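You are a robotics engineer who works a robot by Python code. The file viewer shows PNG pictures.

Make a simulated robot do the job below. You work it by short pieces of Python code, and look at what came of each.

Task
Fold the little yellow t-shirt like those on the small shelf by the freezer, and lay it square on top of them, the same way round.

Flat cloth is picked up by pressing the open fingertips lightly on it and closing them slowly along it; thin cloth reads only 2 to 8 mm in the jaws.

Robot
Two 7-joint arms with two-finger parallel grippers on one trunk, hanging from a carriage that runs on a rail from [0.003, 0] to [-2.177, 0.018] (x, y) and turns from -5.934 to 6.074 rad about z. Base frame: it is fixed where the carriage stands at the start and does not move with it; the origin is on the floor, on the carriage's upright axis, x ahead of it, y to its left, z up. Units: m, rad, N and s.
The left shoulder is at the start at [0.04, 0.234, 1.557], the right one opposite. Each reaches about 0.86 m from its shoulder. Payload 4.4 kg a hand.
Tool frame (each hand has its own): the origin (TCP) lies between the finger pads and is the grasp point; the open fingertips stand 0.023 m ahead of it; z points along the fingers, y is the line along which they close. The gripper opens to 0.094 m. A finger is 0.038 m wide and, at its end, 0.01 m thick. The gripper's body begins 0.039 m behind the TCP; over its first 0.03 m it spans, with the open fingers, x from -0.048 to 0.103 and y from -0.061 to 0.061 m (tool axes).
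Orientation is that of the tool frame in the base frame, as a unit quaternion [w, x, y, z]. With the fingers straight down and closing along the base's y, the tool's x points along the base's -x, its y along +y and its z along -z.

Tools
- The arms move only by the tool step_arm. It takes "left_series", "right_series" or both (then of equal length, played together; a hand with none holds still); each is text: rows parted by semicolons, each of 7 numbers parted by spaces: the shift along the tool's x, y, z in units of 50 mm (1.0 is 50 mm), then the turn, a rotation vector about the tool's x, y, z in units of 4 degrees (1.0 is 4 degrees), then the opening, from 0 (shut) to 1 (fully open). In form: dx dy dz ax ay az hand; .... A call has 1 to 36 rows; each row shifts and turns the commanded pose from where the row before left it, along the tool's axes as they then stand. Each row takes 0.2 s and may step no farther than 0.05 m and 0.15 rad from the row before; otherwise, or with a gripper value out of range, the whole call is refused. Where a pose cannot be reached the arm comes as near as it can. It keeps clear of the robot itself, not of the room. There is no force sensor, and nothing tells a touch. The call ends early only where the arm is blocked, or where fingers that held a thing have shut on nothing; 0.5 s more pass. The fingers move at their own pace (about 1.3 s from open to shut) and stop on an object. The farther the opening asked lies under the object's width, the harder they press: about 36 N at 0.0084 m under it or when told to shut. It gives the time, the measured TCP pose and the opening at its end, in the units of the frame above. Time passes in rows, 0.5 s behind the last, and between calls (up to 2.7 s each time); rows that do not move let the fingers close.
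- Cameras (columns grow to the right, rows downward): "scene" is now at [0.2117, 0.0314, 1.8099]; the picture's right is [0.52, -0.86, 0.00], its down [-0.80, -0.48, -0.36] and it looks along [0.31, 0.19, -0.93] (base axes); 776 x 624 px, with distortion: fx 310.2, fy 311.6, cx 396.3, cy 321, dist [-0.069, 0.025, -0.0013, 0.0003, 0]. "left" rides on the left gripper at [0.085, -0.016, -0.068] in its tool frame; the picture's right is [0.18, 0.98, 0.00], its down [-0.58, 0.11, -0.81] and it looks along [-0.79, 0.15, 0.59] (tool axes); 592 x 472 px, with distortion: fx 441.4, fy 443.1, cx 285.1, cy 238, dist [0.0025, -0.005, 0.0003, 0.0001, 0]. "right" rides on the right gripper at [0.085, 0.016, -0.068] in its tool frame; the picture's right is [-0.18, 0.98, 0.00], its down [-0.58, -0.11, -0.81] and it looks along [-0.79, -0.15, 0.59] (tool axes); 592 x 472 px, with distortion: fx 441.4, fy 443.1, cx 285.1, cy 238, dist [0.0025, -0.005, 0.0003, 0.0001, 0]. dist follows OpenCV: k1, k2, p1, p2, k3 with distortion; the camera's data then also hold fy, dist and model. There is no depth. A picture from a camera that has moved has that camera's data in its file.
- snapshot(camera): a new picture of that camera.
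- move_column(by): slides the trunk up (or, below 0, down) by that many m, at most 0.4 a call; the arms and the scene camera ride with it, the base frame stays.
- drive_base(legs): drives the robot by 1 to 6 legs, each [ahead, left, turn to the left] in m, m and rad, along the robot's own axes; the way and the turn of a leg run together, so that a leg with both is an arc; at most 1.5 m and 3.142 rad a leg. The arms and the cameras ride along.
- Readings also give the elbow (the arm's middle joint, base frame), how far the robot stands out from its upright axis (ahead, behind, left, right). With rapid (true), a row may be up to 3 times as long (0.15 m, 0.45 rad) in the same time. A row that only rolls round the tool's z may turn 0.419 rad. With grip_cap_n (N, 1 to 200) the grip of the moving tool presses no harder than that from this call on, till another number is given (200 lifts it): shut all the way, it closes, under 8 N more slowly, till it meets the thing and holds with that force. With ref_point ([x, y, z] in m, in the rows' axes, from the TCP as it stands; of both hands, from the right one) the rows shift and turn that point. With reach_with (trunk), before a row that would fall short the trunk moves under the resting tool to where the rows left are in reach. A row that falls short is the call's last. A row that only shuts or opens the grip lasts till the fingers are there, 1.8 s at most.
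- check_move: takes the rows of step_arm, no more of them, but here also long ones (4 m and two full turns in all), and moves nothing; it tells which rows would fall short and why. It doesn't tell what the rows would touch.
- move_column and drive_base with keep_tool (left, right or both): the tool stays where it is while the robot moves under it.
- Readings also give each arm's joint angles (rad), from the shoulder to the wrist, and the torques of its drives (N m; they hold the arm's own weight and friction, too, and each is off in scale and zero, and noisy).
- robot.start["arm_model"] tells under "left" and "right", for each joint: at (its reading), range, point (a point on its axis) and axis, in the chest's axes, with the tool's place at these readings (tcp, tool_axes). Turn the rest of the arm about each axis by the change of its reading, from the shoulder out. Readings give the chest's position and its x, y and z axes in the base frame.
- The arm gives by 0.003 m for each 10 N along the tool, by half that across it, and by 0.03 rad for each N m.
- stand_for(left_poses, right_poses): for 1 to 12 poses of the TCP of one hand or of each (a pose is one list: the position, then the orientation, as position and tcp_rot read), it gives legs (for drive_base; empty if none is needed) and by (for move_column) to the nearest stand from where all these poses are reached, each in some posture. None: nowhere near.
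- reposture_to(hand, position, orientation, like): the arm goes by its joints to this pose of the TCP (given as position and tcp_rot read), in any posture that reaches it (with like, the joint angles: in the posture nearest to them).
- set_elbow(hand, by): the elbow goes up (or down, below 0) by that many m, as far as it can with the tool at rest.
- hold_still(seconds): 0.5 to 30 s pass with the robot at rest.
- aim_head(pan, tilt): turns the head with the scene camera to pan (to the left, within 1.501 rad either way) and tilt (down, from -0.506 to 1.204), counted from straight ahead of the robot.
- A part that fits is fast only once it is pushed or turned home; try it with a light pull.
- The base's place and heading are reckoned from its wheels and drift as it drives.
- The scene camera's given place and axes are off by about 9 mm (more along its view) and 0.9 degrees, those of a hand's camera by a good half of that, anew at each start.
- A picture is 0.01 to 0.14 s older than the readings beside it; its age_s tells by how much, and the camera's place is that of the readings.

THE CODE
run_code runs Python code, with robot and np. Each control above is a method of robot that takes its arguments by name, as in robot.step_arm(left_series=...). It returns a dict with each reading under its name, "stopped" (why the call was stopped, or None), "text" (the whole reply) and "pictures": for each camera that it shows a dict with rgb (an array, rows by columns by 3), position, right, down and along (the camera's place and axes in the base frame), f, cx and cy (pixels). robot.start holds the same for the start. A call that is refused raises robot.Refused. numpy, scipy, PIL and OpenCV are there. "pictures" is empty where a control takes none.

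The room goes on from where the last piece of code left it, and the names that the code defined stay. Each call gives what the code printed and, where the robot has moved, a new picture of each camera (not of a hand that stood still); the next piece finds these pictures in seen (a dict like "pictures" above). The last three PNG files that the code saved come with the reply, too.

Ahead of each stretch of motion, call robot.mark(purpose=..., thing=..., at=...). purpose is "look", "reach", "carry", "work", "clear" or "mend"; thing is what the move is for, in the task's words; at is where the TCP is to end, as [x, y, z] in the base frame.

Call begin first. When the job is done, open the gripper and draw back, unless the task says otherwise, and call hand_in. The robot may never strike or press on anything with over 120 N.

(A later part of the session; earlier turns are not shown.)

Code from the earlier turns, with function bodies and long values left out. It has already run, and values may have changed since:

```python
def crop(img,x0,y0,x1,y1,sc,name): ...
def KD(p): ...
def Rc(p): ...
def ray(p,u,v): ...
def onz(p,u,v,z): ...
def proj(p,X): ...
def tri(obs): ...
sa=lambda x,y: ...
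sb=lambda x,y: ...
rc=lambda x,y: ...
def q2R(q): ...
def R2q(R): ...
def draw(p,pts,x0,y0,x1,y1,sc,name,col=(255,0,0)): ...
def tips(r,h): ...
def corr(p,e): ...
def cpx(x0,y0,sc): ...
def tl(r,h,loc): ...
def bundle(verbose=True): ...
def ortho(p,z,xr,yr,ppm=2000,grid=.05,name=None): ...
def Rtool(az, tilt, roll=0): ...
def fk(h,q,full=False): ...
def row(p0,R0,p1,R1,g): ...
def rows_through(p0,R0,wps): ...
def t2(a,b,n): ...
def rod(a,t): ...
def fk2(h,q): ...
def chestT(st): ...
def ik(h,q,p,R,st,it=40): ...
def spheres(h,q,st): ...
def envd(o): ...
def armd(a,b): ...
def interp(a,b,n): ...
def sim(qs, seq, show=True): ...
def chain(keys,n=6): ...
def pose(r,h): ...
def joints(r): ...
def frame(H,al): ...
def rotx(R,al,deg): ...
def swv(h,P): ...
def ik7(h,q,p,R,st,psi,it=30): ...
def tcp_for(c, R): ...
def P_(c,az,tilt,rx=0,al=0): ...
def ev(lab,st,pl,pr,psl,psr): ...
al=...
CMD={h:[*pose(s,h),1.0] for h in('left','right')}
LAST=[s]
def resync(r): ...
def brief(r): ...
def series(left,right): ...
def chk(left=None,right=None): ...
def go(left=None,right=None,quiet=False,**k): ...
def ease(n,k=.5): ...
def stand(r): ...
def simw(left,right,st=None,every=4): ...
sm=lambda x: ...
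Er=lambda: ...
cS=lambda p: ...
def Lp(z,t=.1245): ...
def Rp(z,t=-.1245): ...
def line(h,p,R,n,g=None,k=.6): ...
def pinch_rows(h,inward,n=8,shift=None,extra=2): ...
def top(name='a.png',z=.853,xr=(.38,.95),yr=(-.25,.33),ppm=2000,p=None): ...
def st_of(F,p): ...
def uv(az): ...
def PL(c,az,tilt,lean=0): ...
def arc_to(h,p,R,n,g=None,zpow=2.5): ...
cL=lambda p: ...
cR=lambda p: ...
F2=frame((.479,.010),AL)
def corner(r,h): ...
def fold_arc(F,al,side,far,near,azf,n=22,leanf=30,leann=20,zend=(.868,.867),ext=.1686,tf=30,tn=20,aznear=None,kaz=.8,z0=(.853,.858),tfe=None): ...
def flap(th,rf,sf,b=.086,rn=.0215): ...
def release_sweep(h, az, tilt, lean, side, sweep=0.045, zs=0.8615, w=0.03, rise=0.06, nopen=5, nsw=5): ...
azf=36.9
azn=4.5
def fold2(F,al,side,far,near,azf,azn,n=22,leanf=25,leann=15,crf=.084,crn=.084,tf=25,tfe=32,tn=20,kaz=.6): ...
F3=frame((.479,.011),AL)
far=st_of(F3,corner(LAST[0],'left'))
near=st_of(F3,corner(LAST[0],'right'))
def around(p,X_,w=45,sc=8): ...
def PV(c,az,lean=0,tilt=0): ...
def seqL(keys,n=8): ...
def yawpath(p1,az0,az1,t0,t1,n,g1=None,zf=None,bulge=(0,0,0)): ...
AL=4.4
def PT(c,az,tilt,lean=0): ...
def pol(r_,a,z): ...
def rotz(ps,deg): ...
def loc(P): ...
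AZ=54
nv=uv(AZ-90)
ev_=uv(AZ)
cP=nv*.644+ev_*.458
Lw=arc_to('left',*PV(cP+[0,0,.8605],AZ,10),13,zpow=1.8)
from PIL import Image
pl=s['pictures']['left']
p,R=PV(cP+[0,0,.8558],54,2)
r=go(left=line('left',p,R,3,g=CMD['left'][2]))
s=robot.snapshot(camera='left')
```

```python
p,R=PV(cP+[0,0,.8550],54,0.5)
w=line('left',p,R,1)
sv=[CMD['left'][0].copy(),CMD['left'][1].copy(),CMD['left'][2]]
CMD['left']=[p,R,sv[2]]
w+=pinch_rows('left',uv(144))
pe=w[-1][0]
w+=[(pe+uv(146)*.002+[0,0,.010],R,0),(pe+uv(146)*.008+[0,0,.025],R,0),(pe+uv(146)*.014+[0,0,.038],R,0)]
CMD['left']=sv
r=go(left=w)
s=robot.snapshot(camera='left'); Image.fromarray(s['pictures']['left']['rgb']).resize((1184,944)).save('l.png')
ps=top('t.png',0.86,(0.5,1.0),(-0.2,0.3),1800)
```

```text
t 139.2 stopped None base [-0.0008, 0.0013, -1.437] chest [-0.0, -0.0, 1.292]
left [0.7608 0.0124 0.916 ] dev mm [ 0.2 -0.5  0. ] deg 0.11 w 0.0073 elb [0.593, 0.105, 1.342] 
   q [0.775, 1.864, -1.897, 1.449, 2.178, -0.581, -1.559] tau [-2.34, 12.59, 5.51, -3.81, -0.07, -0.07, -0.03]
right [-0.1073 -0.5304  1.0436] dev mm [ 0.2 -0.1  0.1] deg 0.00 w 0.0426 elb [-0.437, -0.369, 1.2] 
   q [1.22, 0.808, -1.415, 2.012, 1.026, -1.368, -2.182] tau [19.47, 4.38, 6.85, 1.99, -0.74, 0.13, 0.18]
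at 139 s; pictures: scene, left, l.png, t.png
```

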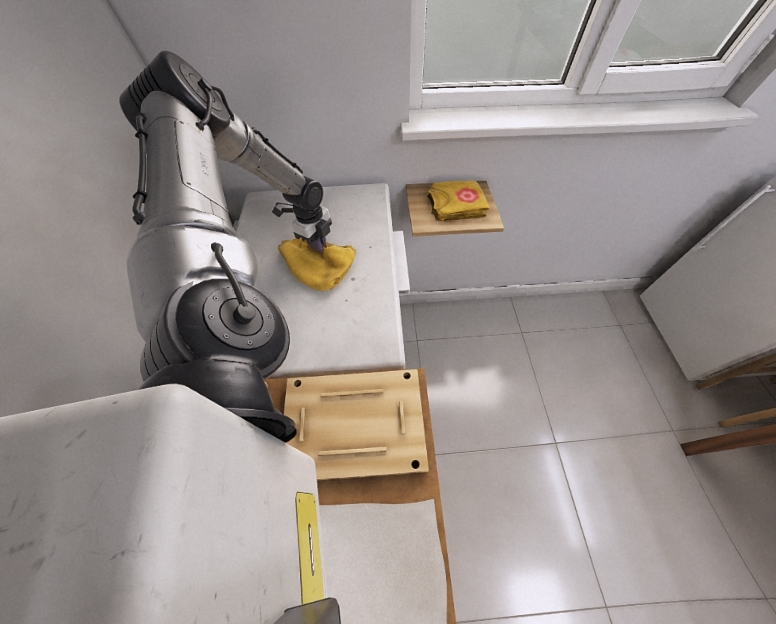

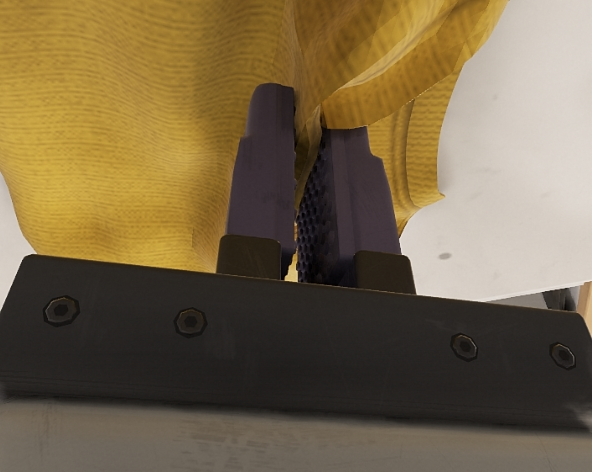

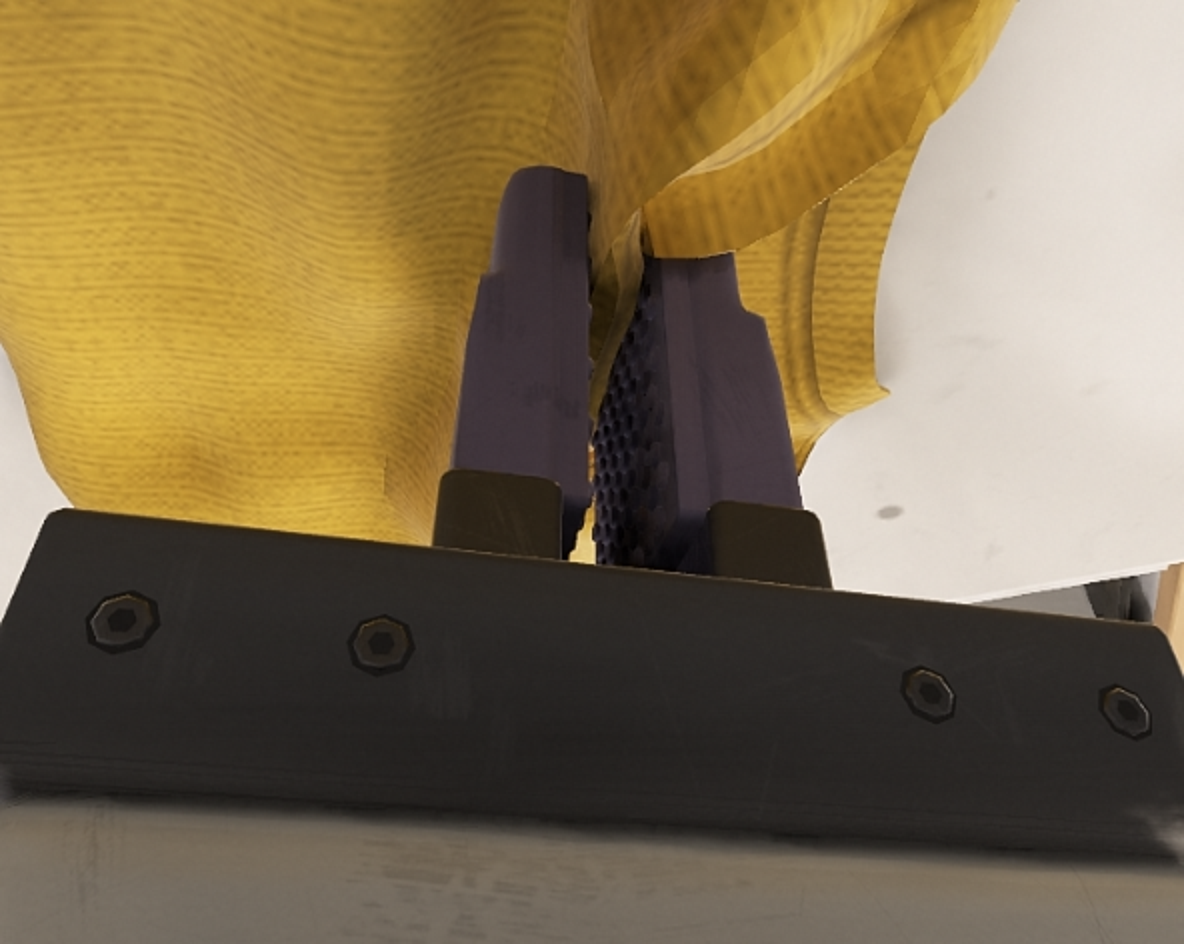

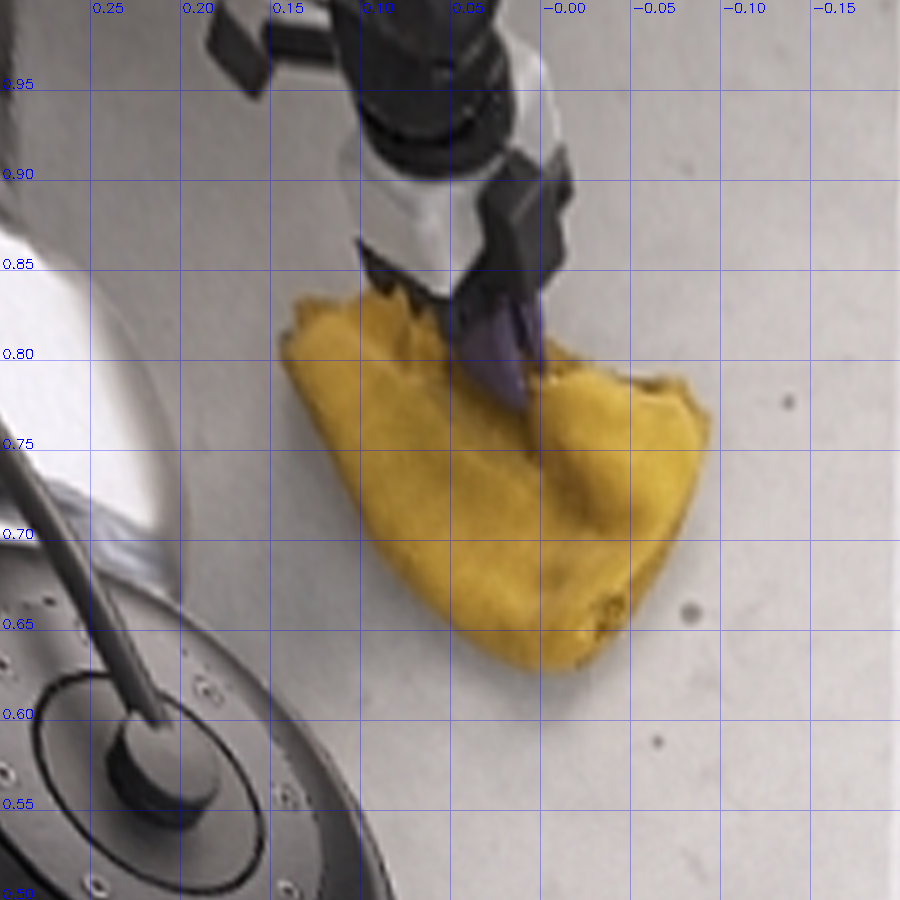

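```python
c0=tl(r,'left',[0,0,.023]); print(c0)
cS0=np.array([*(pe[:2]),0.855])
d=uv(146)
keys=[(0.03,.925,1),(0.055,.955,2),(0.085,.977,4),(0.12,.990,6),(0.155,.992,9),(0.19,.982,12),(0.22,.965,15),(0.245,.943,18),(0.265,.920,20),(0.28,.90,22)]
w=[(*PV([*(cS0+d*a)[:2],z],54+2*min(1,a/.1),ln),0) for a,z,ln in keys]
print(w[-1][0])
print(simw(w,None))
```

```text
[0.7607 0.0125 0.893 ]
[0.5472 0.1569 0.9213]
0       err 0.000 0.000 arms 0.345 L lid 0.130 R table 0.260 elb [0.58 0.12 1.37] [-0.44 -0.37  1.2 ] [ 0.7  2.  -1.8  1.6  2.1 -0.6 -1.5] [ 1.2  0.8 -1.4  2.   1.  -1.4 -2.2]
4       err 0.000 0.000 arms 0.345 L lid 0.192 R table 0.260 elb [0.53 0.17 1.46] [-0.44 -0.37  1.2 ] [ 0.6  2.2 -1.8  1.9  2.1 -0.6 -1.5] [ 1.2  0.8 -1.4  2.   1.  -1.4 -2.2]
8       err 0.000 0.000 arms 0.345 L lid 0.109 R table 0.260 elb [0.56 0.15 1.42] [-0.44 -0.37  1.2 ] [ 0.6  2.1 -2.1  2.   2.  -0.5 -1.4] [ 1.2  0.8 -1.4  2.   1.  -1.4 -2.2]
9       err 0.000 0.000 arms 0.345 L lid 0.087 R table 0.260 elb [0.57 0.14 1.4 ] [-0.44 -0.37  1.2 ] [ 0.6  2.  -2.2  2.   2.  -0.4 -1.4] [ 1.2  0.8 -1.4  2.   1.  -1.4 -2.2]
worst [0. 0.] [0.3447 0.0869 0.2601]
{'left': array([ 0.6448,  2.0345, -2.1856,  1.9662,  2.0081, -0.439 , -1.412 ]), 'right': array([ 1.22 ,  0.808, -1.415,  2.012,  1.026, -1.368, -2.182])}
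at 139 s; pictures: none, as the robot has not moved
```

```python
robot.mark(purpose='mend',thing='little yellow t-shirt',at=[float(x) for x in w[-1][0]])
r=go(left=w)
s=robot.snapshot(camera='left'); Image.fromarray(s['pictures']['left']['rgb']).resize((1184,944)).save('l.png')
ps=top('t.png',0.86,(0.4,1.0),(-0.2,0.35),1600)
```

```text
t 141.7 stopped None base [-0.0009, 0.0013, -1.437] chest [-0.0002, -0.0, 1.2925]
left [0.5475 0.1566 0.9209] dev mm [ 0.3 -0.3 -0.4] deg 0.21 w 0.0073 elb [0.564, 0.146, 1.396] 
   q [0.686, 2.044, -2.199, 1.963, 1.972, -0.464, -1.386] tau [-8.42, 10.7, 0.89, -0.37, 0.01, -0.47, -0.05]
right [-0.1076 -0.5304  1.0437] dev mm [-0.1 -0.1  0.2] deg 0.00 w 0.0426 elb [-0.437, -0.369, 1.2] 
   q [1.22, 0.808, -1.415, 2.012, 1.025, -1.368, -2.182] tau [19.42, 4.32, 6.47, 1.9, -0.81, 0.12, 0.24]
at 142 s; pictures: scene, left, l.png, t.png
```

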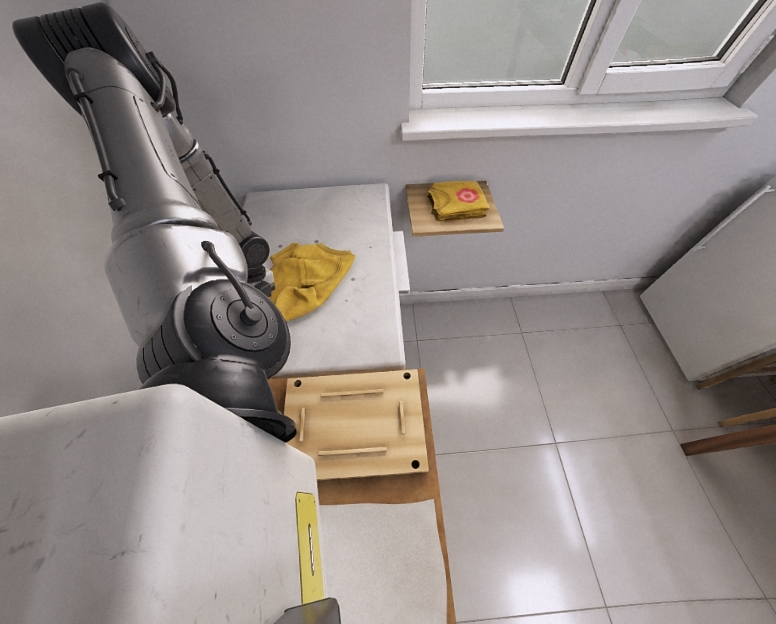

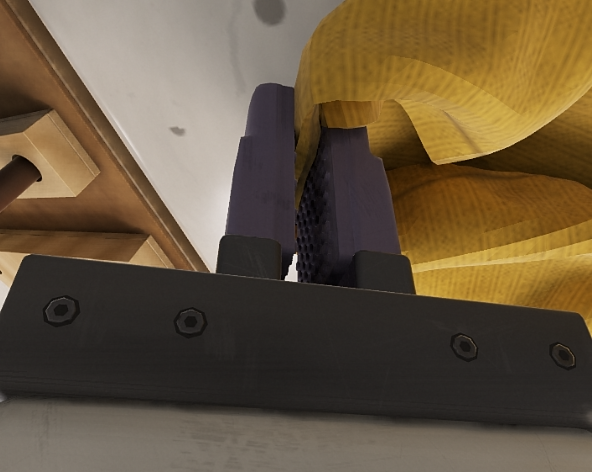

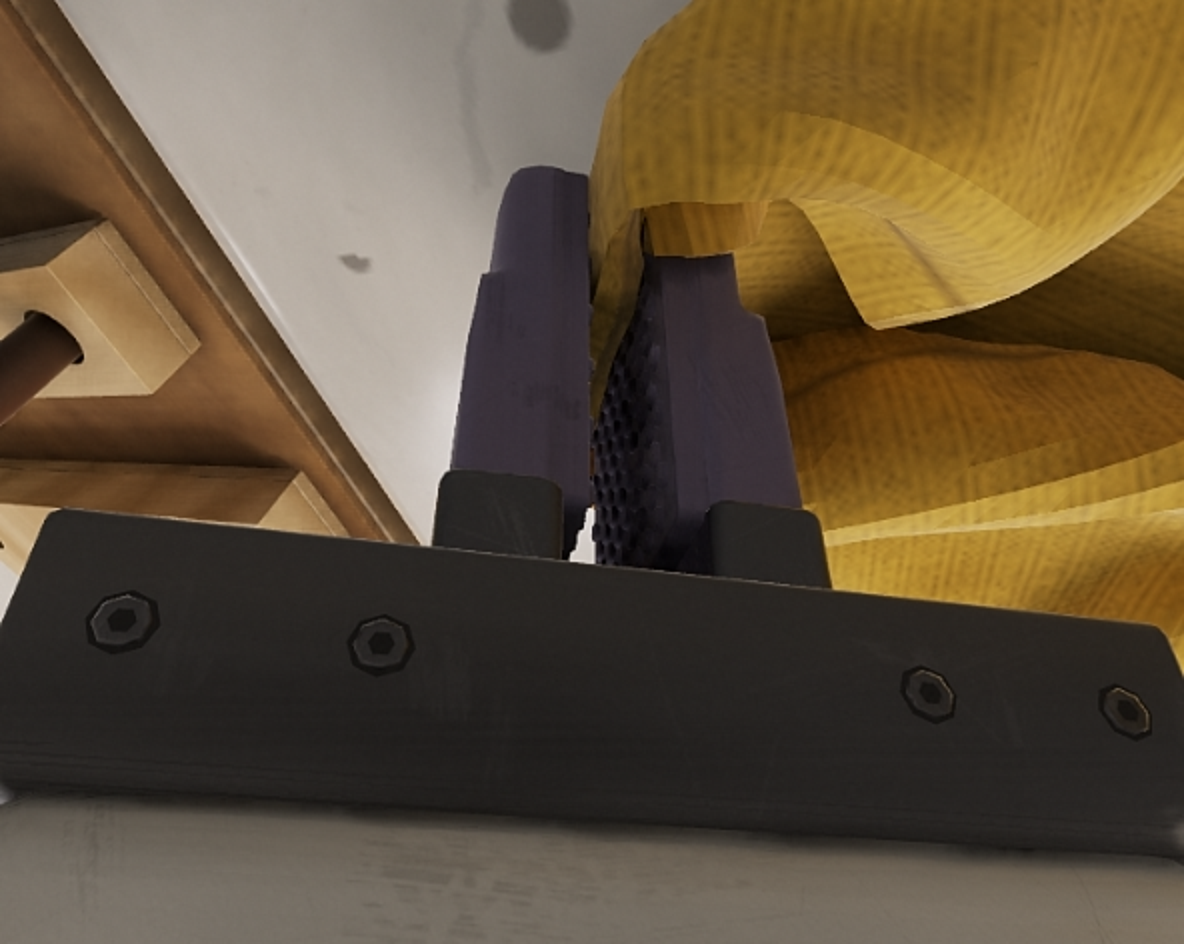

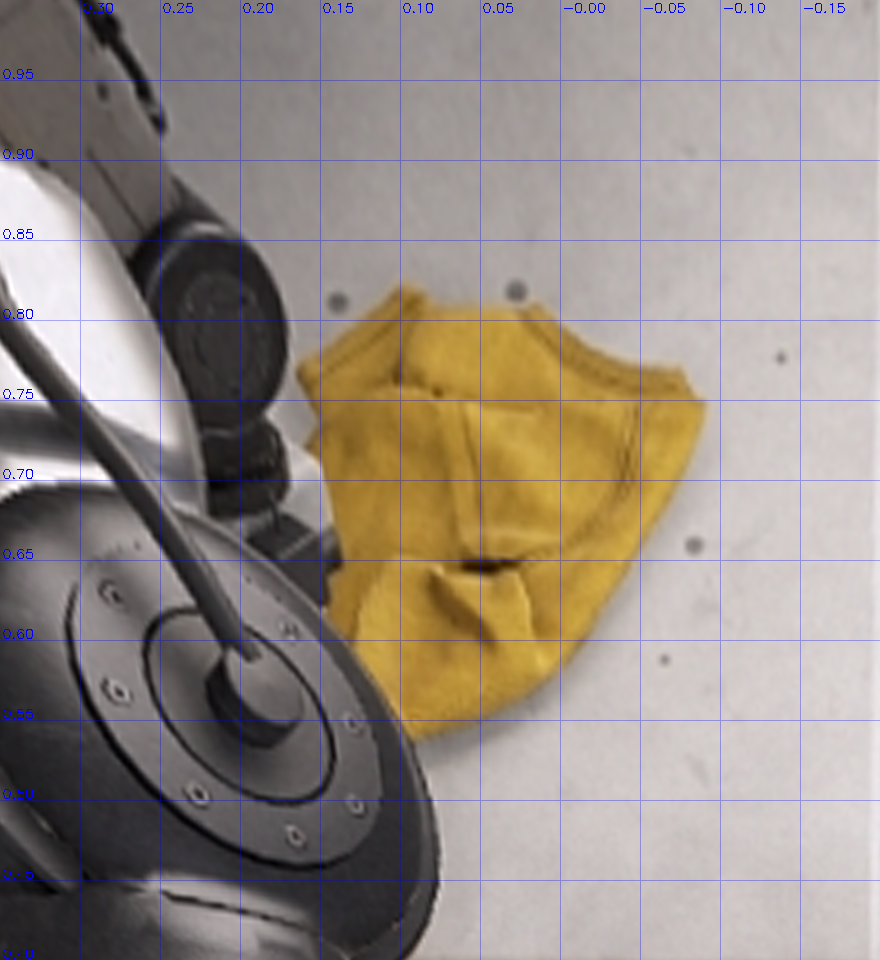

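```python
sv=[CMD['left'][0].copy(),CMD['left'][1].copy(),CMD['left'][2]]
w=[(*PV([*(cS0+d*a)[:2],z],56,ln),0) for a,z,ln in [(.286,.886,22),(.289,.875,22),(.290,.870,22)]]
CMD['left']=list(w[-1])
w2=release_sweep('left',56,0,22,-1,sweep=.04,zs=.862)
w+=w2
CMD['left']=list(w[-1])
print(w[-1][0])
pend,Rend=PV([.74,.20,1.04],56,-5,10)
w3=arc_to('left',pend,Rend,8,g=.5)
w+=w3
CMD['left']=sv
print(len(w)); simw(w,None,every=3)
```

```text
[0.4787 0.2031 0.945 ]
24
0       err 0.000 0.000 arms 0.345 L lid 0.073 R table 0.261 elb [0.57 0.14 1.38] [-0.44 -0.37  1.2 ] [ 0.7  2.  -2.3  1.9  2.  -0.4 -1.4] [ 1.2  0.8 -1.4  2.   1.  -1.4 -2.2]
3       err 0.000 0.000 arms 0.345 L lid 0.061 R table 0.261 elb [0.58 0.13 1.37] [-0.44 -0.37  1.2 ] [ 0.7  2.  -2.3  2.   1.9 -0.3 -1.3] [ 1.2  0.8 -1.4  2.   1.  -1.4 -2.2]
6       err 0.000 0.000 arms 0.345 L lid 0.068 R table 0.261 elb [0.6  0.07 1.35] [-0.44 -0.37  1.2 ] [ 0.2  1.8 -2.1  2.   2.1  0.3 -1.4] [ 1.2  0.8 -1.4  2.   1.  -1.4 -2.2]
9       err 0.000 0.000 arms 0.345 L lid 0.068 R table 0.261 elb [0.6  0.06 1.34] [-0.44 -0.37  1.2 ] [ 0.1  1.8 -2.2  2.1  2.1  0.5 -1.5] [ 1.2  0.8 -1.4  2.   1.  -1.4 -2.2]
12      err 0.000 0.000 arms 0.345 L table 0.059 R table 0.261 elb [0.61 0.06 1.32] [-0.44 -0.37  1.2 ] [ 0.1  1.7 -2.2  2.1  2.1  0.6 -1.5] [ 1.2  0.8 -1.4  2.   1.  -1.4 -2.2]
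15      err 0.000 0.000 arms 0.345 L pegs 0.086 R table 0.261 elb [0.6  0.07 1.38] [-0.44 -0.37  1.2 ] [ 0.1  1.9 -2.2  2.2  2.   0.6 -1.5] [ 1.2  0.8 -1.4  2.   1.  -1.4 -2.2]
18      err 0.000 0.000 arms 0.345 L wall 0.128 R table 0.261 elb [0.55 0.07 1.48] [-0.44 -0.37  1.2 ] [ 0.1  2.2 -2.1  2.1  1.5  0.4 -1. ] [ 1.2  0.8 -1.4  2.   1.  -1.4 -2.2]
21      err 0.000 0.000 arms 0.345 L wall 0.130 R table 0.261 elb [0.57 0.01 1.47] [-0.44 -0.37  1.2 ] [-0.2  2.1 -1.9  1.8  1.1  0.5 -0.4] [ 1.2  0.8 -1.4  2.   1.  -1.4 -2.2]
23      err 0.000 0.000 arms 0.345 L wall 0.130 R table 0.261 elb [0.58 0.   1.45] [-0.44 -0.37  1.2 ] [-0.3  2.1 -1.9  1.7  1.1  0.6 -0.2] [ 1.2  0.8 -1.4  2.   1.  -1.4 -2.2]
worst [0.0002 0.    ] [0.3447 0.0569 0.2606]
at 142 s; pictures: none, as the robot has not moved
```

```python
w=w[:16]
sv=[CMD['left'][0].copy(),CMD['left'][1].copy(),CMD['left'][2]]
CMD['left']=list(w[-1])
pend,Rend=PV([.75,.19,1.03],50,0,25)
w+=arc_to('left',pend,Rend,8,g=.5)
CMD['left']=sv
simw(w,None,every=6)
robot.mark(purpose='mend',thing='little yellow t-shirt',at=[float(x) for x in w[-1][0]])
r=go(left=w)
s=robot.snapshot(camera='left'); pl=s['pictures']['left'];Image.fromarray(pl['rgb']).resize((1184,944)).save('l.png')
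ps=top('t.png',0.856,(0.4,1.0),(-0.2,0.35),1600)
ortho(cL(pl),0.856,(0.4,1.0),(-0.2,0.35),1600,name='o.png');
```

```text
0       err 0.000 0.000 arms 0.345 L lid 0.073 R table 0.261 elb [0.57 0.14 1.38] [-0.44 -0.37  1.2 ] [ 0.7  2.  -2.3  1.9  2.  -0.4 -1.4] [ 1.2  0.8 -1.4  2.   1.  -1.4 -2.2]
6       err 0.000 0.000 arms 0.345 L lid 0.068 R table 0.261 elb [0.6  0.07 1.35] [-0.44 -0.37  1.2 ] [ 0.2  1.8 -2.1  2.   2.1  0.3 -1.4] [ 1.2  0.8 -1.4  2.   1.  -1.4 -2.2]
12      err 0.000 0.000 arms 0.345 L table 0.059 R table 0.261 elb [0.61 0.06 1.32] [-0.44 -0.37  1.2 ] [ 0.1  1.7 -2.2  2.1  2.1  0.6 -1.5] [ 1.2  0.8 -1.4  2.   1.  -1.4 -2.2]
18      err 0.000 0.000 arms 0.345 L wall 0.139 R table 0.261 elb [0.56 0.06 1.48] [-0.44 -0.37  1.2 ] [ 0.1  2.2 -2.1  2.2  1.8  0.3 -1.3] [ 1.2  0.8 -1.4  2.   1.  -1.4 -2.2]
23      err 0.000 0.000 arms 0.345 L wall 0.168 R table 0.261 elb [ 0.58 -0.03  1.45] [-0.44 -0.37  1.2 ] [-0.4  2.1 -1.7  1.7  1.2  0.2 -0.4] [ 1.2  0.8 -1.4  2.   1.  -1.4 -2.2]
worst [0.0002 0.    ] [0.3447 0.0569 0.2606]
Traceback (most recent call last):
  File "code72", line 9, in <module>
    r=go(left=w)
  File "code12", line 18, in go
    r=robot.step_arm(**series(left,right),**k)
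Refused: row 19 steps farther than a row can; nothing moved
at 142 s; pictures: scene
```

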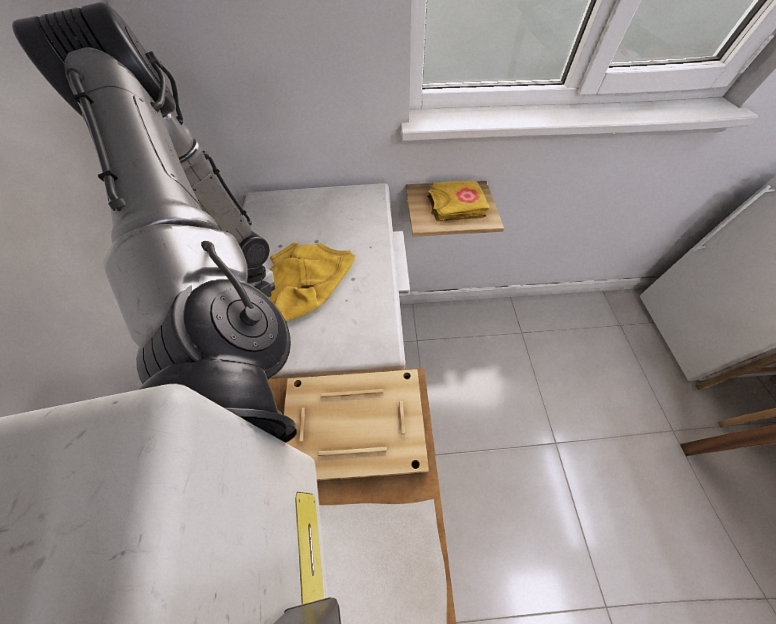

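```python
w=w[:16]
sv=[CMD['left'][0].copy(),CMD['left'][1].copy(),CMD['left'][2]]
CMD['left']=list(w[-1])
pend,Rend=PV([.72,.18,1.05],52,0,25)
w+=arc_to('left',pend,Rend,9,g=.5)
CMD['left']=sv
print(max(np.linalg.norm(a[0]-b[0]) for a,b in zip(w,w[1:])))
robot.mark(purpose='mend',thing='little yellow t-shirt',at=[float(x) for x in w[-1][0]])
r=go(left=w)
s=robot.snapshot(camera='left'); pl=s['pictures']['left'];Image.fromarray(pl['rgb']).resize((1184,944)).save('l.png')
ps=top('t.png',0.856,(0.4,1.0),(-0.2,0.35),1600)
ortho(cL(pl),0.856,(0.4,1.0),(-0.2,0.35),1600,name='o.png');
```

```text
0.044709441247936854
t 147.6 stopped None base [-0.0009, 0.0013, -1.437] chest [-0.0001, 0.0001, 1.291]
left [0.725  0.1849 1.0781] dev mm [ 0.4 -1.  -0.8] deg 0.17 w 0.0451 elb [0.562, -0.038, 1.478] 
   q [-0.4, 2.217, -1.698, 1.857, 1.309, 0.209, -0.496] tau [-0.25, 14.57, -7.1, -4.45, 0.08, -0.52, -0.05]
right [-0.1073 -0.5302  1.0436] dev mm [0.2 0.1 0.1] deg 0.00 w 0.0426 elb [-0.437, -0.369, 1.199] 
   q [1.222, 0.808, -1.415, 2.012, 1.028, -1.37, -2.182] tau [19.24, 4.65, 6.96, 1.8, -0.73, 0.18, 0.16]
at 148 s; pictures: scene, left, l.png, t.png, o.png
```

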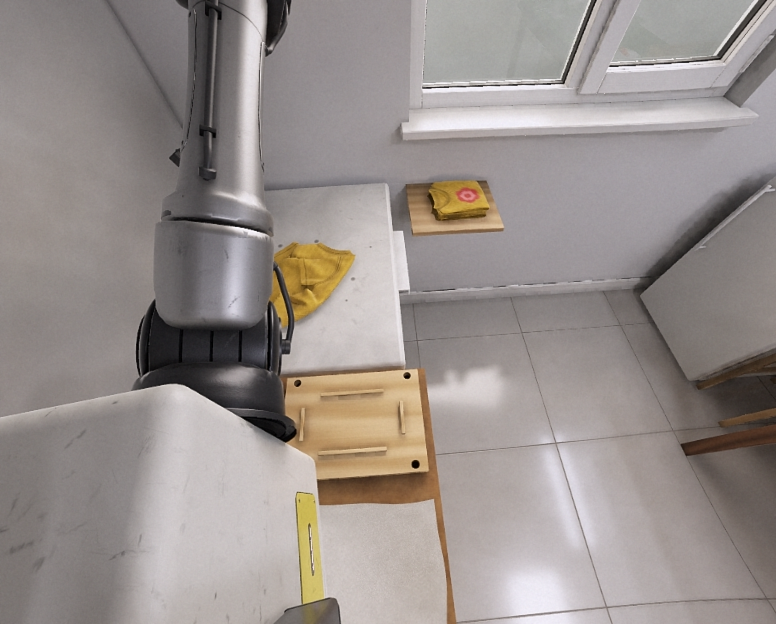

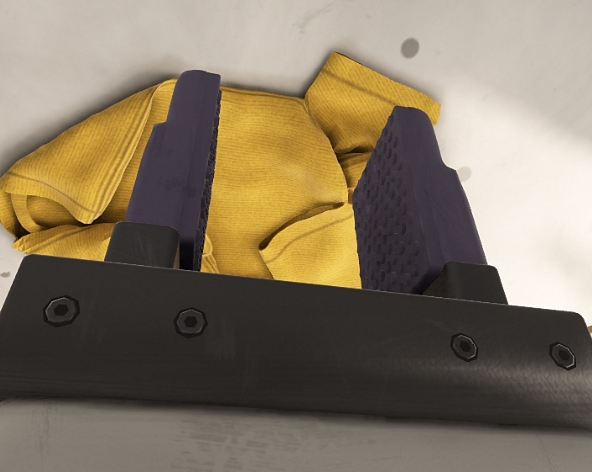

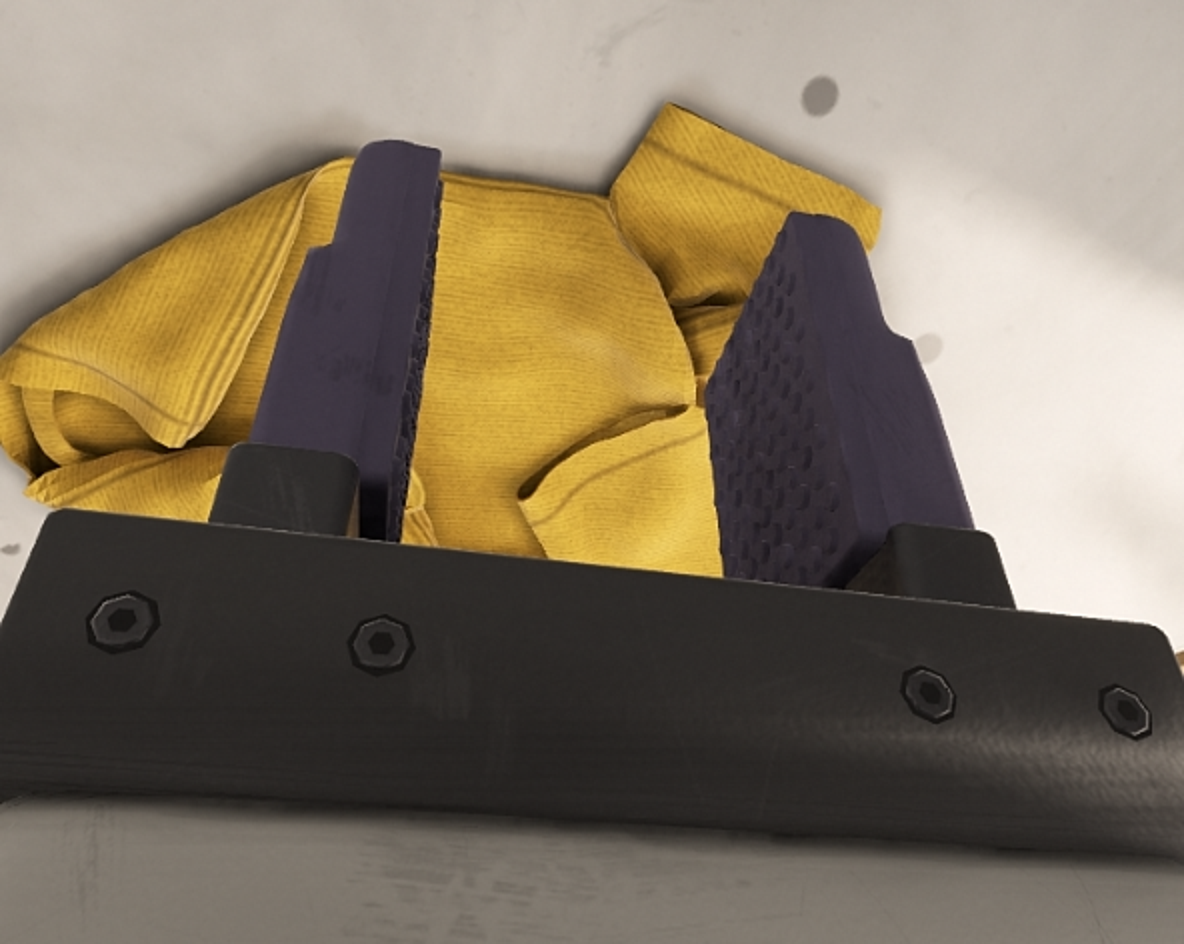

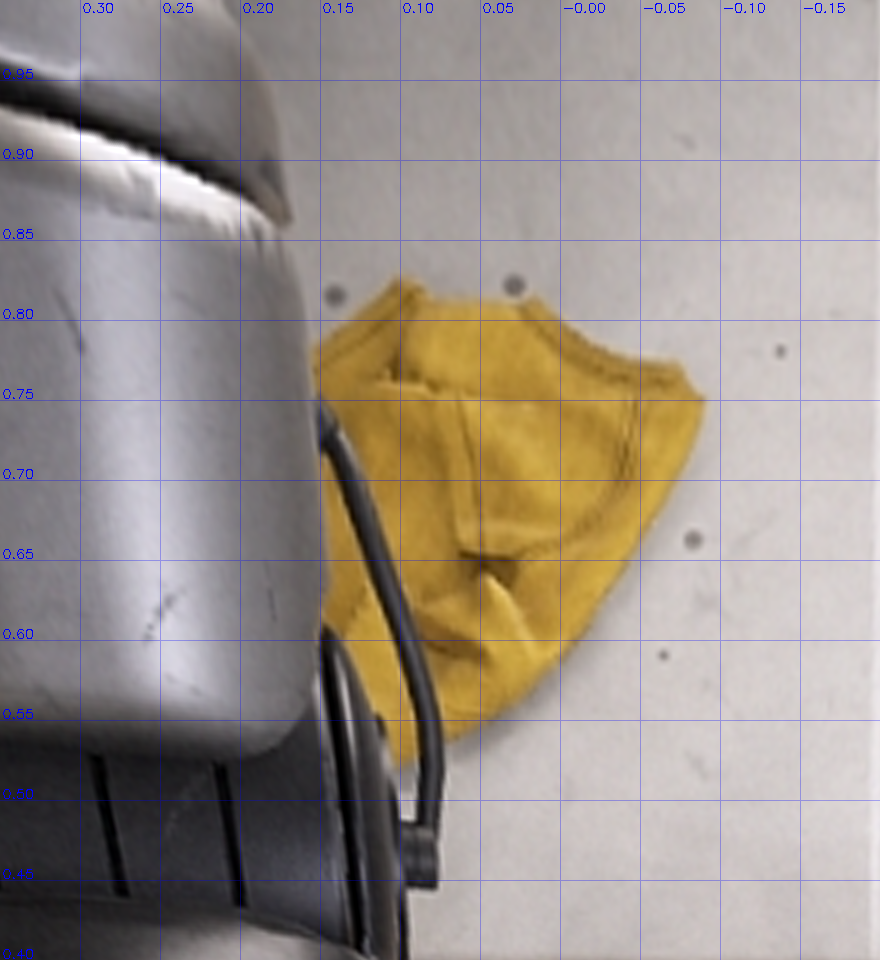

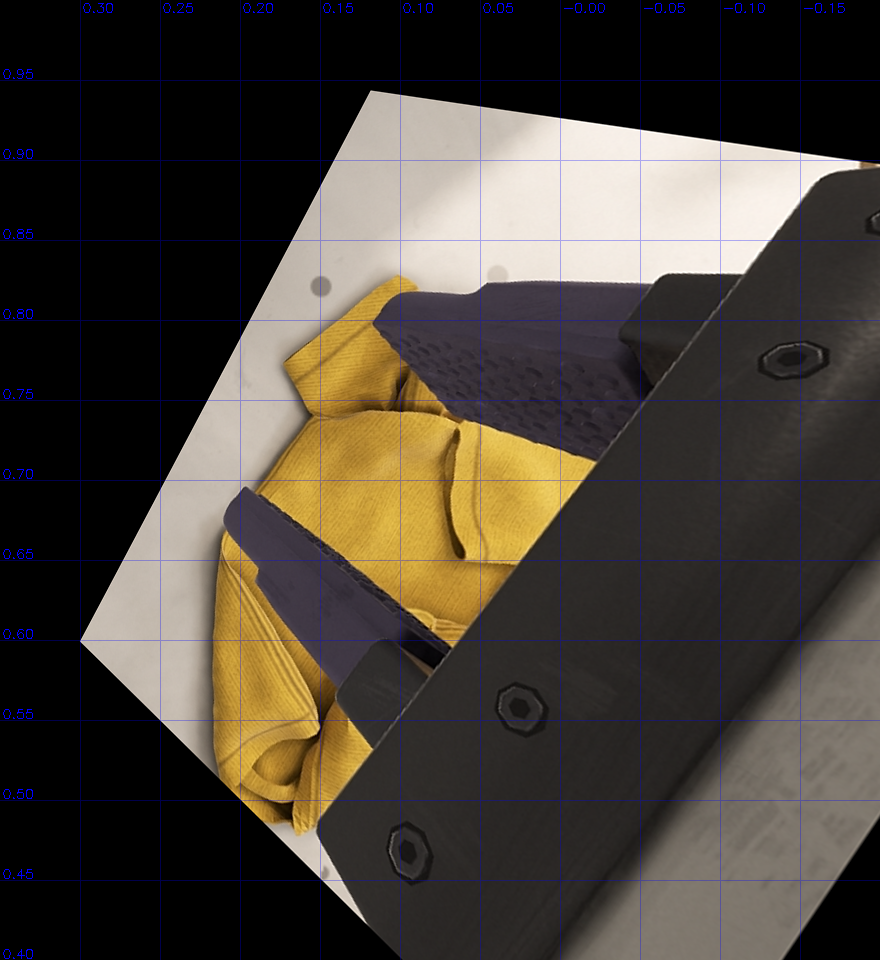

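```python
import linecache
print(AL,al,F2(0,0,0),F2(1,0,0)-F2(0,0,0),F3(0,0,0),F3(1,0,0)-F3(0,0,0),far,near,azf,azn)
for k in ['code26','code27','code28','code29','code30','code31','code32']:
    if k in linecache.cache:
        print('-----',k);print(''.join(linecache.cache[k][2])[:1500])
crop(ps['rgb'],255,225,375,345,8,'c.png')
```

```text
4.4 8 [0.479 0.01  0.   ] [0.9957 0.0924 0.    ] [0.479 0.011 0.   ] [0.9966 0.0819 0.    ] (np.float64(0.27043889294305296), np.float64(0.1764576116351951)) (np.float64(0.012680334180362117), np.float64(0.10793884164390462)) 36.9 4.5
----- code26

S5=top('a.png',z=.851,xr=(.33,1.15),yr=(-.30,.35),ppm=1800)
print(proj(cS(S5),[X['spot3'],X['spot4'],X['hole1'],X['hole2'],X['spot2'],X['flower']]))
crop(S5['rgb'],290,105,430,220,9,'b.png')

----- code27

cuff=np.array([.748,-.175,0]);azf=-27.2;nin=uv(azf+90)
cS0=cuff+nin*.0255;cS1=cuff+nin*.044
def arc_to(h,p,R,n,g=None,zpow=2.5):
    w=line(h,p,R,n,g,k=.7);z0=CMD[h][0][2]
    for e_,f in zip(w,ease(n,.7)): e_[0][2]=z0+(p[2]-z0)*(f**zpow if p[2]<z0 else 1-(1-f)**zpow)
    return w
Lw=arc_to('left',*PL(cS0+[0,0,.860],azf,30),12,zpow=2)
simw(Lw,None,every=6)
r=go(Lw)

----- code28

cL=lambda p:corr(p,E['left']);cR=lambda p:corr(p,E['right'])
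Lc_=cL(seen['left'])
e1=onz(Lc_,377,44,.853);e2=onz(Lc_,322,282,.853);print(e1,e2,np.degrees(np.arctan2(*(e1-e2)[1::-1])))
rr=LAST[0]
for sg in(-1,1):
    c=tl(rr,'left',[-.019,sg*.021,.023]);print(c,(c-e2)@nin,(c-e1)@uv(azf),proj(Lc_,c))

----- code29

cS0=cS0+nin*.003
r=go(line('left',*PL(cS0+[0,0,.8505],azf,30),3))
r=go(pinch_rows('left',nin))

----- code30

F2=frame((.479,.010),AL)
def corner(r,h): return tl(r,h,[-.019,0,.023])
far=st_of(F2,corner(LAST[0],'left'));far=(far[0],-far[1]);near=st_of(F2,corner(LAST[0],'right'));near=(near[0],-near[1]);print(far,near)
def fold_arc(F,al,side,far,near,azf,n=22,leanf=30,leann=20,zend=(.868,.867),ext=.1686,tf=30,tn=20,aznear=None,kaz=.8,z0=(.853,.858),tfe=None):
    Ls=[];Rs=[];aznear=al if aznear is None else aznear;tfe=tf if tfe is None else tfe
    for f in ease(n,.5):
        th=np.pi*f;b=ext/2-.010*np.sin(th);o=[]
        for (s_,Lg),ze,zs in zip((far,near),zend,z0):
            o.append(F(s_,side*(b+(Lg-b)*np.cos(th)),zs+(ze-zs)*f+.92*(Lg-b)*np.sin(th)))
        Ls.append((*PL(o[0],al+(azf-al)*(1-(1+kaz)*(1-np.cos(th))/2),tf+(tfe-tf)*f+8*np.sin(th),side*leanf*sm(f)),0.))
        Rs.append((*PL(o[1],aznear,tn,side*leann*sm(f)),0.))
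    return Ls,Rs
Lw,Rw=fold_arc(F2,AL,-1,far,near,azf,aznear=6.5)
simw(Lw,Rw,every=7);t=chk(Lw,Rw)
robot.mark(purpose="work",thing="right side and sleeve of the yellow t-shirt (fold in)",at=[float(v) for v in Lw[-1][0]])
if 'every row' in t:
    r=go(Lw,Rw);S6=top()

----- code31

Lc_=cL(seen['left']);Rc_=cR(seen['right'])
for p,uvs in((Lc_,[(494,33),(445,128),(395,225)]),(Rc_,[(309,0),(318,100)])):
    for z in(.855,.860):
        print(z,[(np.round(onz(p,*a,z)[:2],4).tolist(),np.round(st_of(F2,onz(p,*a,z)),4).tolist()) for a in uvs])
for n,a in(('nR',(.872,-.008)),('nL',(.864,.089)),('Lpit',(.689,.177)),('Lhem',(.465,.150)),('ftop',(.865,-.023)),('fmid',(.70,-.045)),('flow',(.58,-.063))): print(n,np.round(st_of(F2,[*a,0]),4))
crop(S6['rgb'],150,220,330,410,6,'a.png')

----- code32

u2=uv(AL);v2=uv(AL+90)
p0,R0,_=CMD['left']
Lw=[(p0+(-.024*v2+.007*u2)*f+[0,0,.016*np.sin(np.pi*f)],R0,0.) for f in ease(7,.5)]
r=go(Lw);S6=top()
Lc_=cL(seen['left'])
at 148 s; pictures: c.png
```

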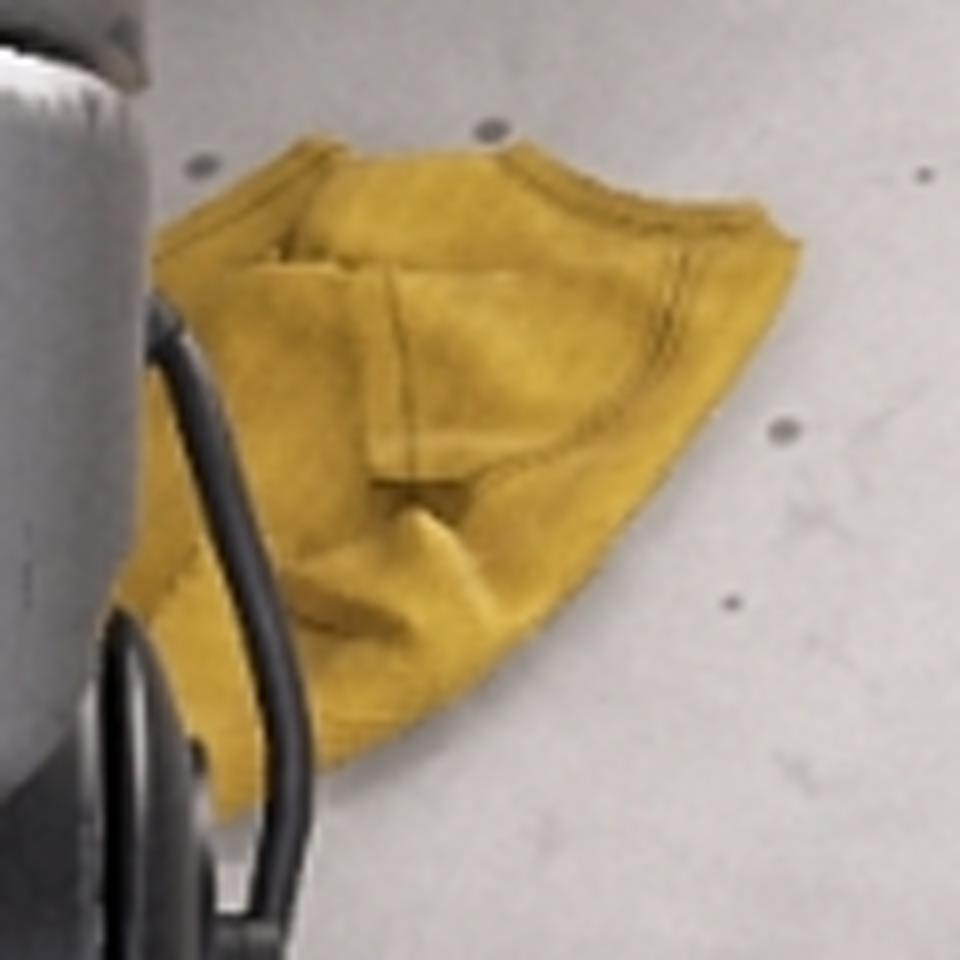

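```python
r=LAST[0];q0=joints(r)
pL=tuple(CMD['left'][:2])
seq=[('h%d'%h_,(h_,1.291),pL,None) for h_ in np.linspace(-82,-15,15)]
q,o=sim(q0,seq)
print(robot.start['text'][:200] if 'text' in robot.start else '')
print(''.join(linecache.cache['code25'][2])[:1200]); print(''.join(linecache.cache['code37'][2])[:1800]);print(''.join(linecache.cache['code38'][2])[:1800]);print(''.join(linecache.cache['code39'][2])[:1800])
```

```text
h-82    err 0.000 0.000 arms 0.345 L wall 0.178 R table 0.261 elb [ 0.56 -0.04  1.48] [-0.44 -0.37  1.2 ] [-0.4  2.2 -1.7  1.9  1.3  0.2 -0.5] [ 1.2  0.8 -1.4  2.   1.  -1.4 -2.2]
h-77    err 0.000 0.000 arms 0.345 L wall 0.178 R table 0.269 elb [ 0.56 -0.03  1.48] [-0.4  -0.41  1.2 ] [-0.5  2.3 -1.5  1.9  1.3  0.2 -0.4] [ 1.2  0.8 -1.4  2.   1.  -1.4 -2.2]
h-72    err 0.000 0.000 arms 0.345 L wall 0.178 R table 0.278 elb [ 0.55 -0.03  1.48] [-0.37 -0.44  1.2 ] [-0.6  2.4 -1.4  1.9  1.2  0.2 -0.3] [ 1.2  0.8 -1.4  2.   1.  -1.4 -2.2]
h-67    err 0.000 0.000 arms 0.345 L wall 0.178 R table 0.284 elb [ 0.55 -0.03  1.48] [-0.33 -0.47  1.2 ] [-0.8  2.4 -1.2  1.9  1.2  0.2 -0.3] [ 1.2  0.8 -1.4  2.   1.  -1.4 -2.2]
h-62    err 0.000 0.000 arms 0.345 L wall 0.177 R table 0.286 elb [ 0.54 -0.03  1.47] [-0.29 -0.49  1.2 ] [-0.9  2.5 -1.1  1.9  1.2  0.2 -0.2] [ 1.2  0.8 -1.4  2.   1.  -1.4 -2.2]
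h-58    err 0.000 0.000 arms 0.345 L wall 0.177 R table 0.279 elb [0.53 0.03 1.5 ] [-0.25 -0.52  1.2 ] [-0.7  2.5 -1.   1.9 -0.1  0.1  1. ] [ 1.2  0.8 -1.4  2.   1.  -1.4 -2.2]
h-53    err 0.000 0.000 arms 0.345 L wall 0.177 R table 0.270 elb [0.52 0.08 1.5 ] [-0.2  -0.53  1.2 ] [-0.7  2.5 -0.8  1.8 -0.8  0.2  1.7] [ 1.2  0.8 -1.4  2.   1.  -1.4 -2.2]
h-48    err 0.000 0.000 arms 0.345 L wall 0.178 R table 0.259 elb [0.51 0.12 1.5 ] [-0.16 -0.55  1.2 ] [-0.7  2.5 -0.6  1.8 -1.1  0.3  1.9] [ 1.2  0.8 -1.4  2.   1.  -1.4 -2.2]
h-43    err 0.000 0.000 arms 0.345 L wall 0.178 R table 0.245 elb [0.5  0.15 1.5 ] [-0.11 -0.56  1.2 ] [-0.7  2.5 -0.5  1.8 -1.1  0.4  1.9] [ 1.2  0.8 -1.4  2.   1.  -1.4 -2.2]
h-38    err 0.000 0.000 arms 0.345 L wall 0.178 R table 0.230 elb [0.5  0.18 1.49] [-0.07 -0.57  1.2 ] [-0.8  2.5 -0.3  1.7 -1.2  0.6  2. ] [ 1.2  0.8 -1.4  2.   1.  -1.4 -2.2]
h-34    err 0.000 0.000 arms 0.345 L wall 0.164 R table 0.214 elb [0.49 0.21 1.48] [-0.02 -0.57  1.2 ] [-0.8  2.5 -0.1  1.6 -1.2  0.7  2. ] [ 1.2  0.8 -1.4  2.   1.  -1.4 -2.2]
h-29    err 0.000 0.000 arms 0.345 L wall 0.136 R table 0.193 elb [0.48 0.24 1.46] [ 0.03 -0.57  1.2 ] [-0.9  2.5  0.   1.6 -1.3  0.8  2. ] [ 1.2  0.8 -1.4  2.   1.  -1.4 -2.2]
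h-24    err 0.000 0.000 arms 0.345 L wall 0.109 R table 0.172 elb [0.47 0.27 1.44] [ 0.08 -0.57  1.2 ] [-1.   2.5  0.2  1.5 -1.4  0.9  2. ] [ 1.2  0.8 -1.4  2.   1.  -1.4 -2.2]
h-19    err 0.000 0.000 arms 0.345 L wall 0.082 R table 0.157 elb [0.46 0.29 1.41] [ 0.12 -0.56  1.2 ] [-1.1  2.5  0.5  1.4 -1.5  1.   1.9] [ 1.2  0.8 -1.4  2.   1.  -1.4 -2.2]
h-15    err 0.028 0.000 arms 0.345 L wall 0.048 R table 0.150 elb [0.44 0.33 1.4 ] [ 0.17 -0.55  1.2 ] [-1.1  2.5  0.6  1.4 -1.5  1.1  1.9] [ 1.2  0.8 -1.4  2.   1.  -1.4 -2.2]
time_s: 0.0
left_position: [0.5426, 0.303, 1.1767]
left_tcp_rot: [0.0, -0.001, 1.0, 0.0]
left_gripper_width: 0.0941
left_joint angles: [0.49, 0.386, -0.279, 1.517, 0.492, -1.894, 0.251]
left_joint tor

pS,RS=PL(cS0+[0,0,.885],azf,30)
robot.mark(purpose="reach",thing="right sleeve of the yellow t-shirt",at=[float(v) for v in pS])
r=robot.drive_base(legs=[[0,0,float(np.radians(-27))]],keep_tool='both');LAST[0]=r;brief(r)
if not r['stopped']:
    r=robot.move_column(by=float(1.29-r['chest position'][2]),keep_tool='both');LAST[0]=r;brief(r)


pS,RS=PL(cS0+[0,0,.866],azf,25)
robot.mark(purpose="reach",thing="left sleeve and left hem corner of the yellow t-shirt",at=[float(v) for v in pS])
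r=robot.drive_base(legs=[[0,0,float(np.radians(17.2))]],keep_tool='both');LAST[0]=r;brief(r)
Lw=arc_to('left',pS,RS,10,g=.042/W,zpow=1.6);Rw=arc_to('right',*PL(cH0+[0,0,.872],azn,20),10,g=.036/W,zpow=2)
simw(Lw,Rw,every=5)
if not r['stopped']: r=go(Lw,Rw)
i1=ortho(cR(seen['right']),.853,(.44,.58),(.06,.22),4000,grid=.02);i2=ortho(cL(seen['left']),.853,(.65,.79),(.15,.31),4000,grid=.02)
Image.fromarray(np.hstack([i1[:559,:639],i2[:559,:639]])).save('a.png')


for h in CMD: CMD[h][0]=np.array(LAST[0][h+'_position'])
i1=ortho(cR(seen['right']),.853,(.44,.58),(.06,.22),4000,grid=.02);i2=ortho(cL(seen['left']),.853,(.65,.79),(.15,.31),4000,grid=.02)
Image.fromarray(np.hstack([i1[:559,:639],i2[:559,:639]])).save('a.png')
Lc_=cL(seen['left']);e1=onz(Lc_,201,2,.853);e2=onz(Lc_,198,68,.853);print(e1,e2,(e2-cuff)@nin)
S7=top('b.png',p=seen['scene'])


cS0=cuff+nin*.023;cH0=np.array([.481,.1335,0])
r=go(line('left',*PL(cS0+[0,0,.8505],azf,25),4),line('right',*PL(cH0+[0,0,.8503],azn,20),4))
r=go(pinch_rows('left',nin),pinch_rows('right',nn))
at 148 s; pictures: none, as the robot has not moved
```

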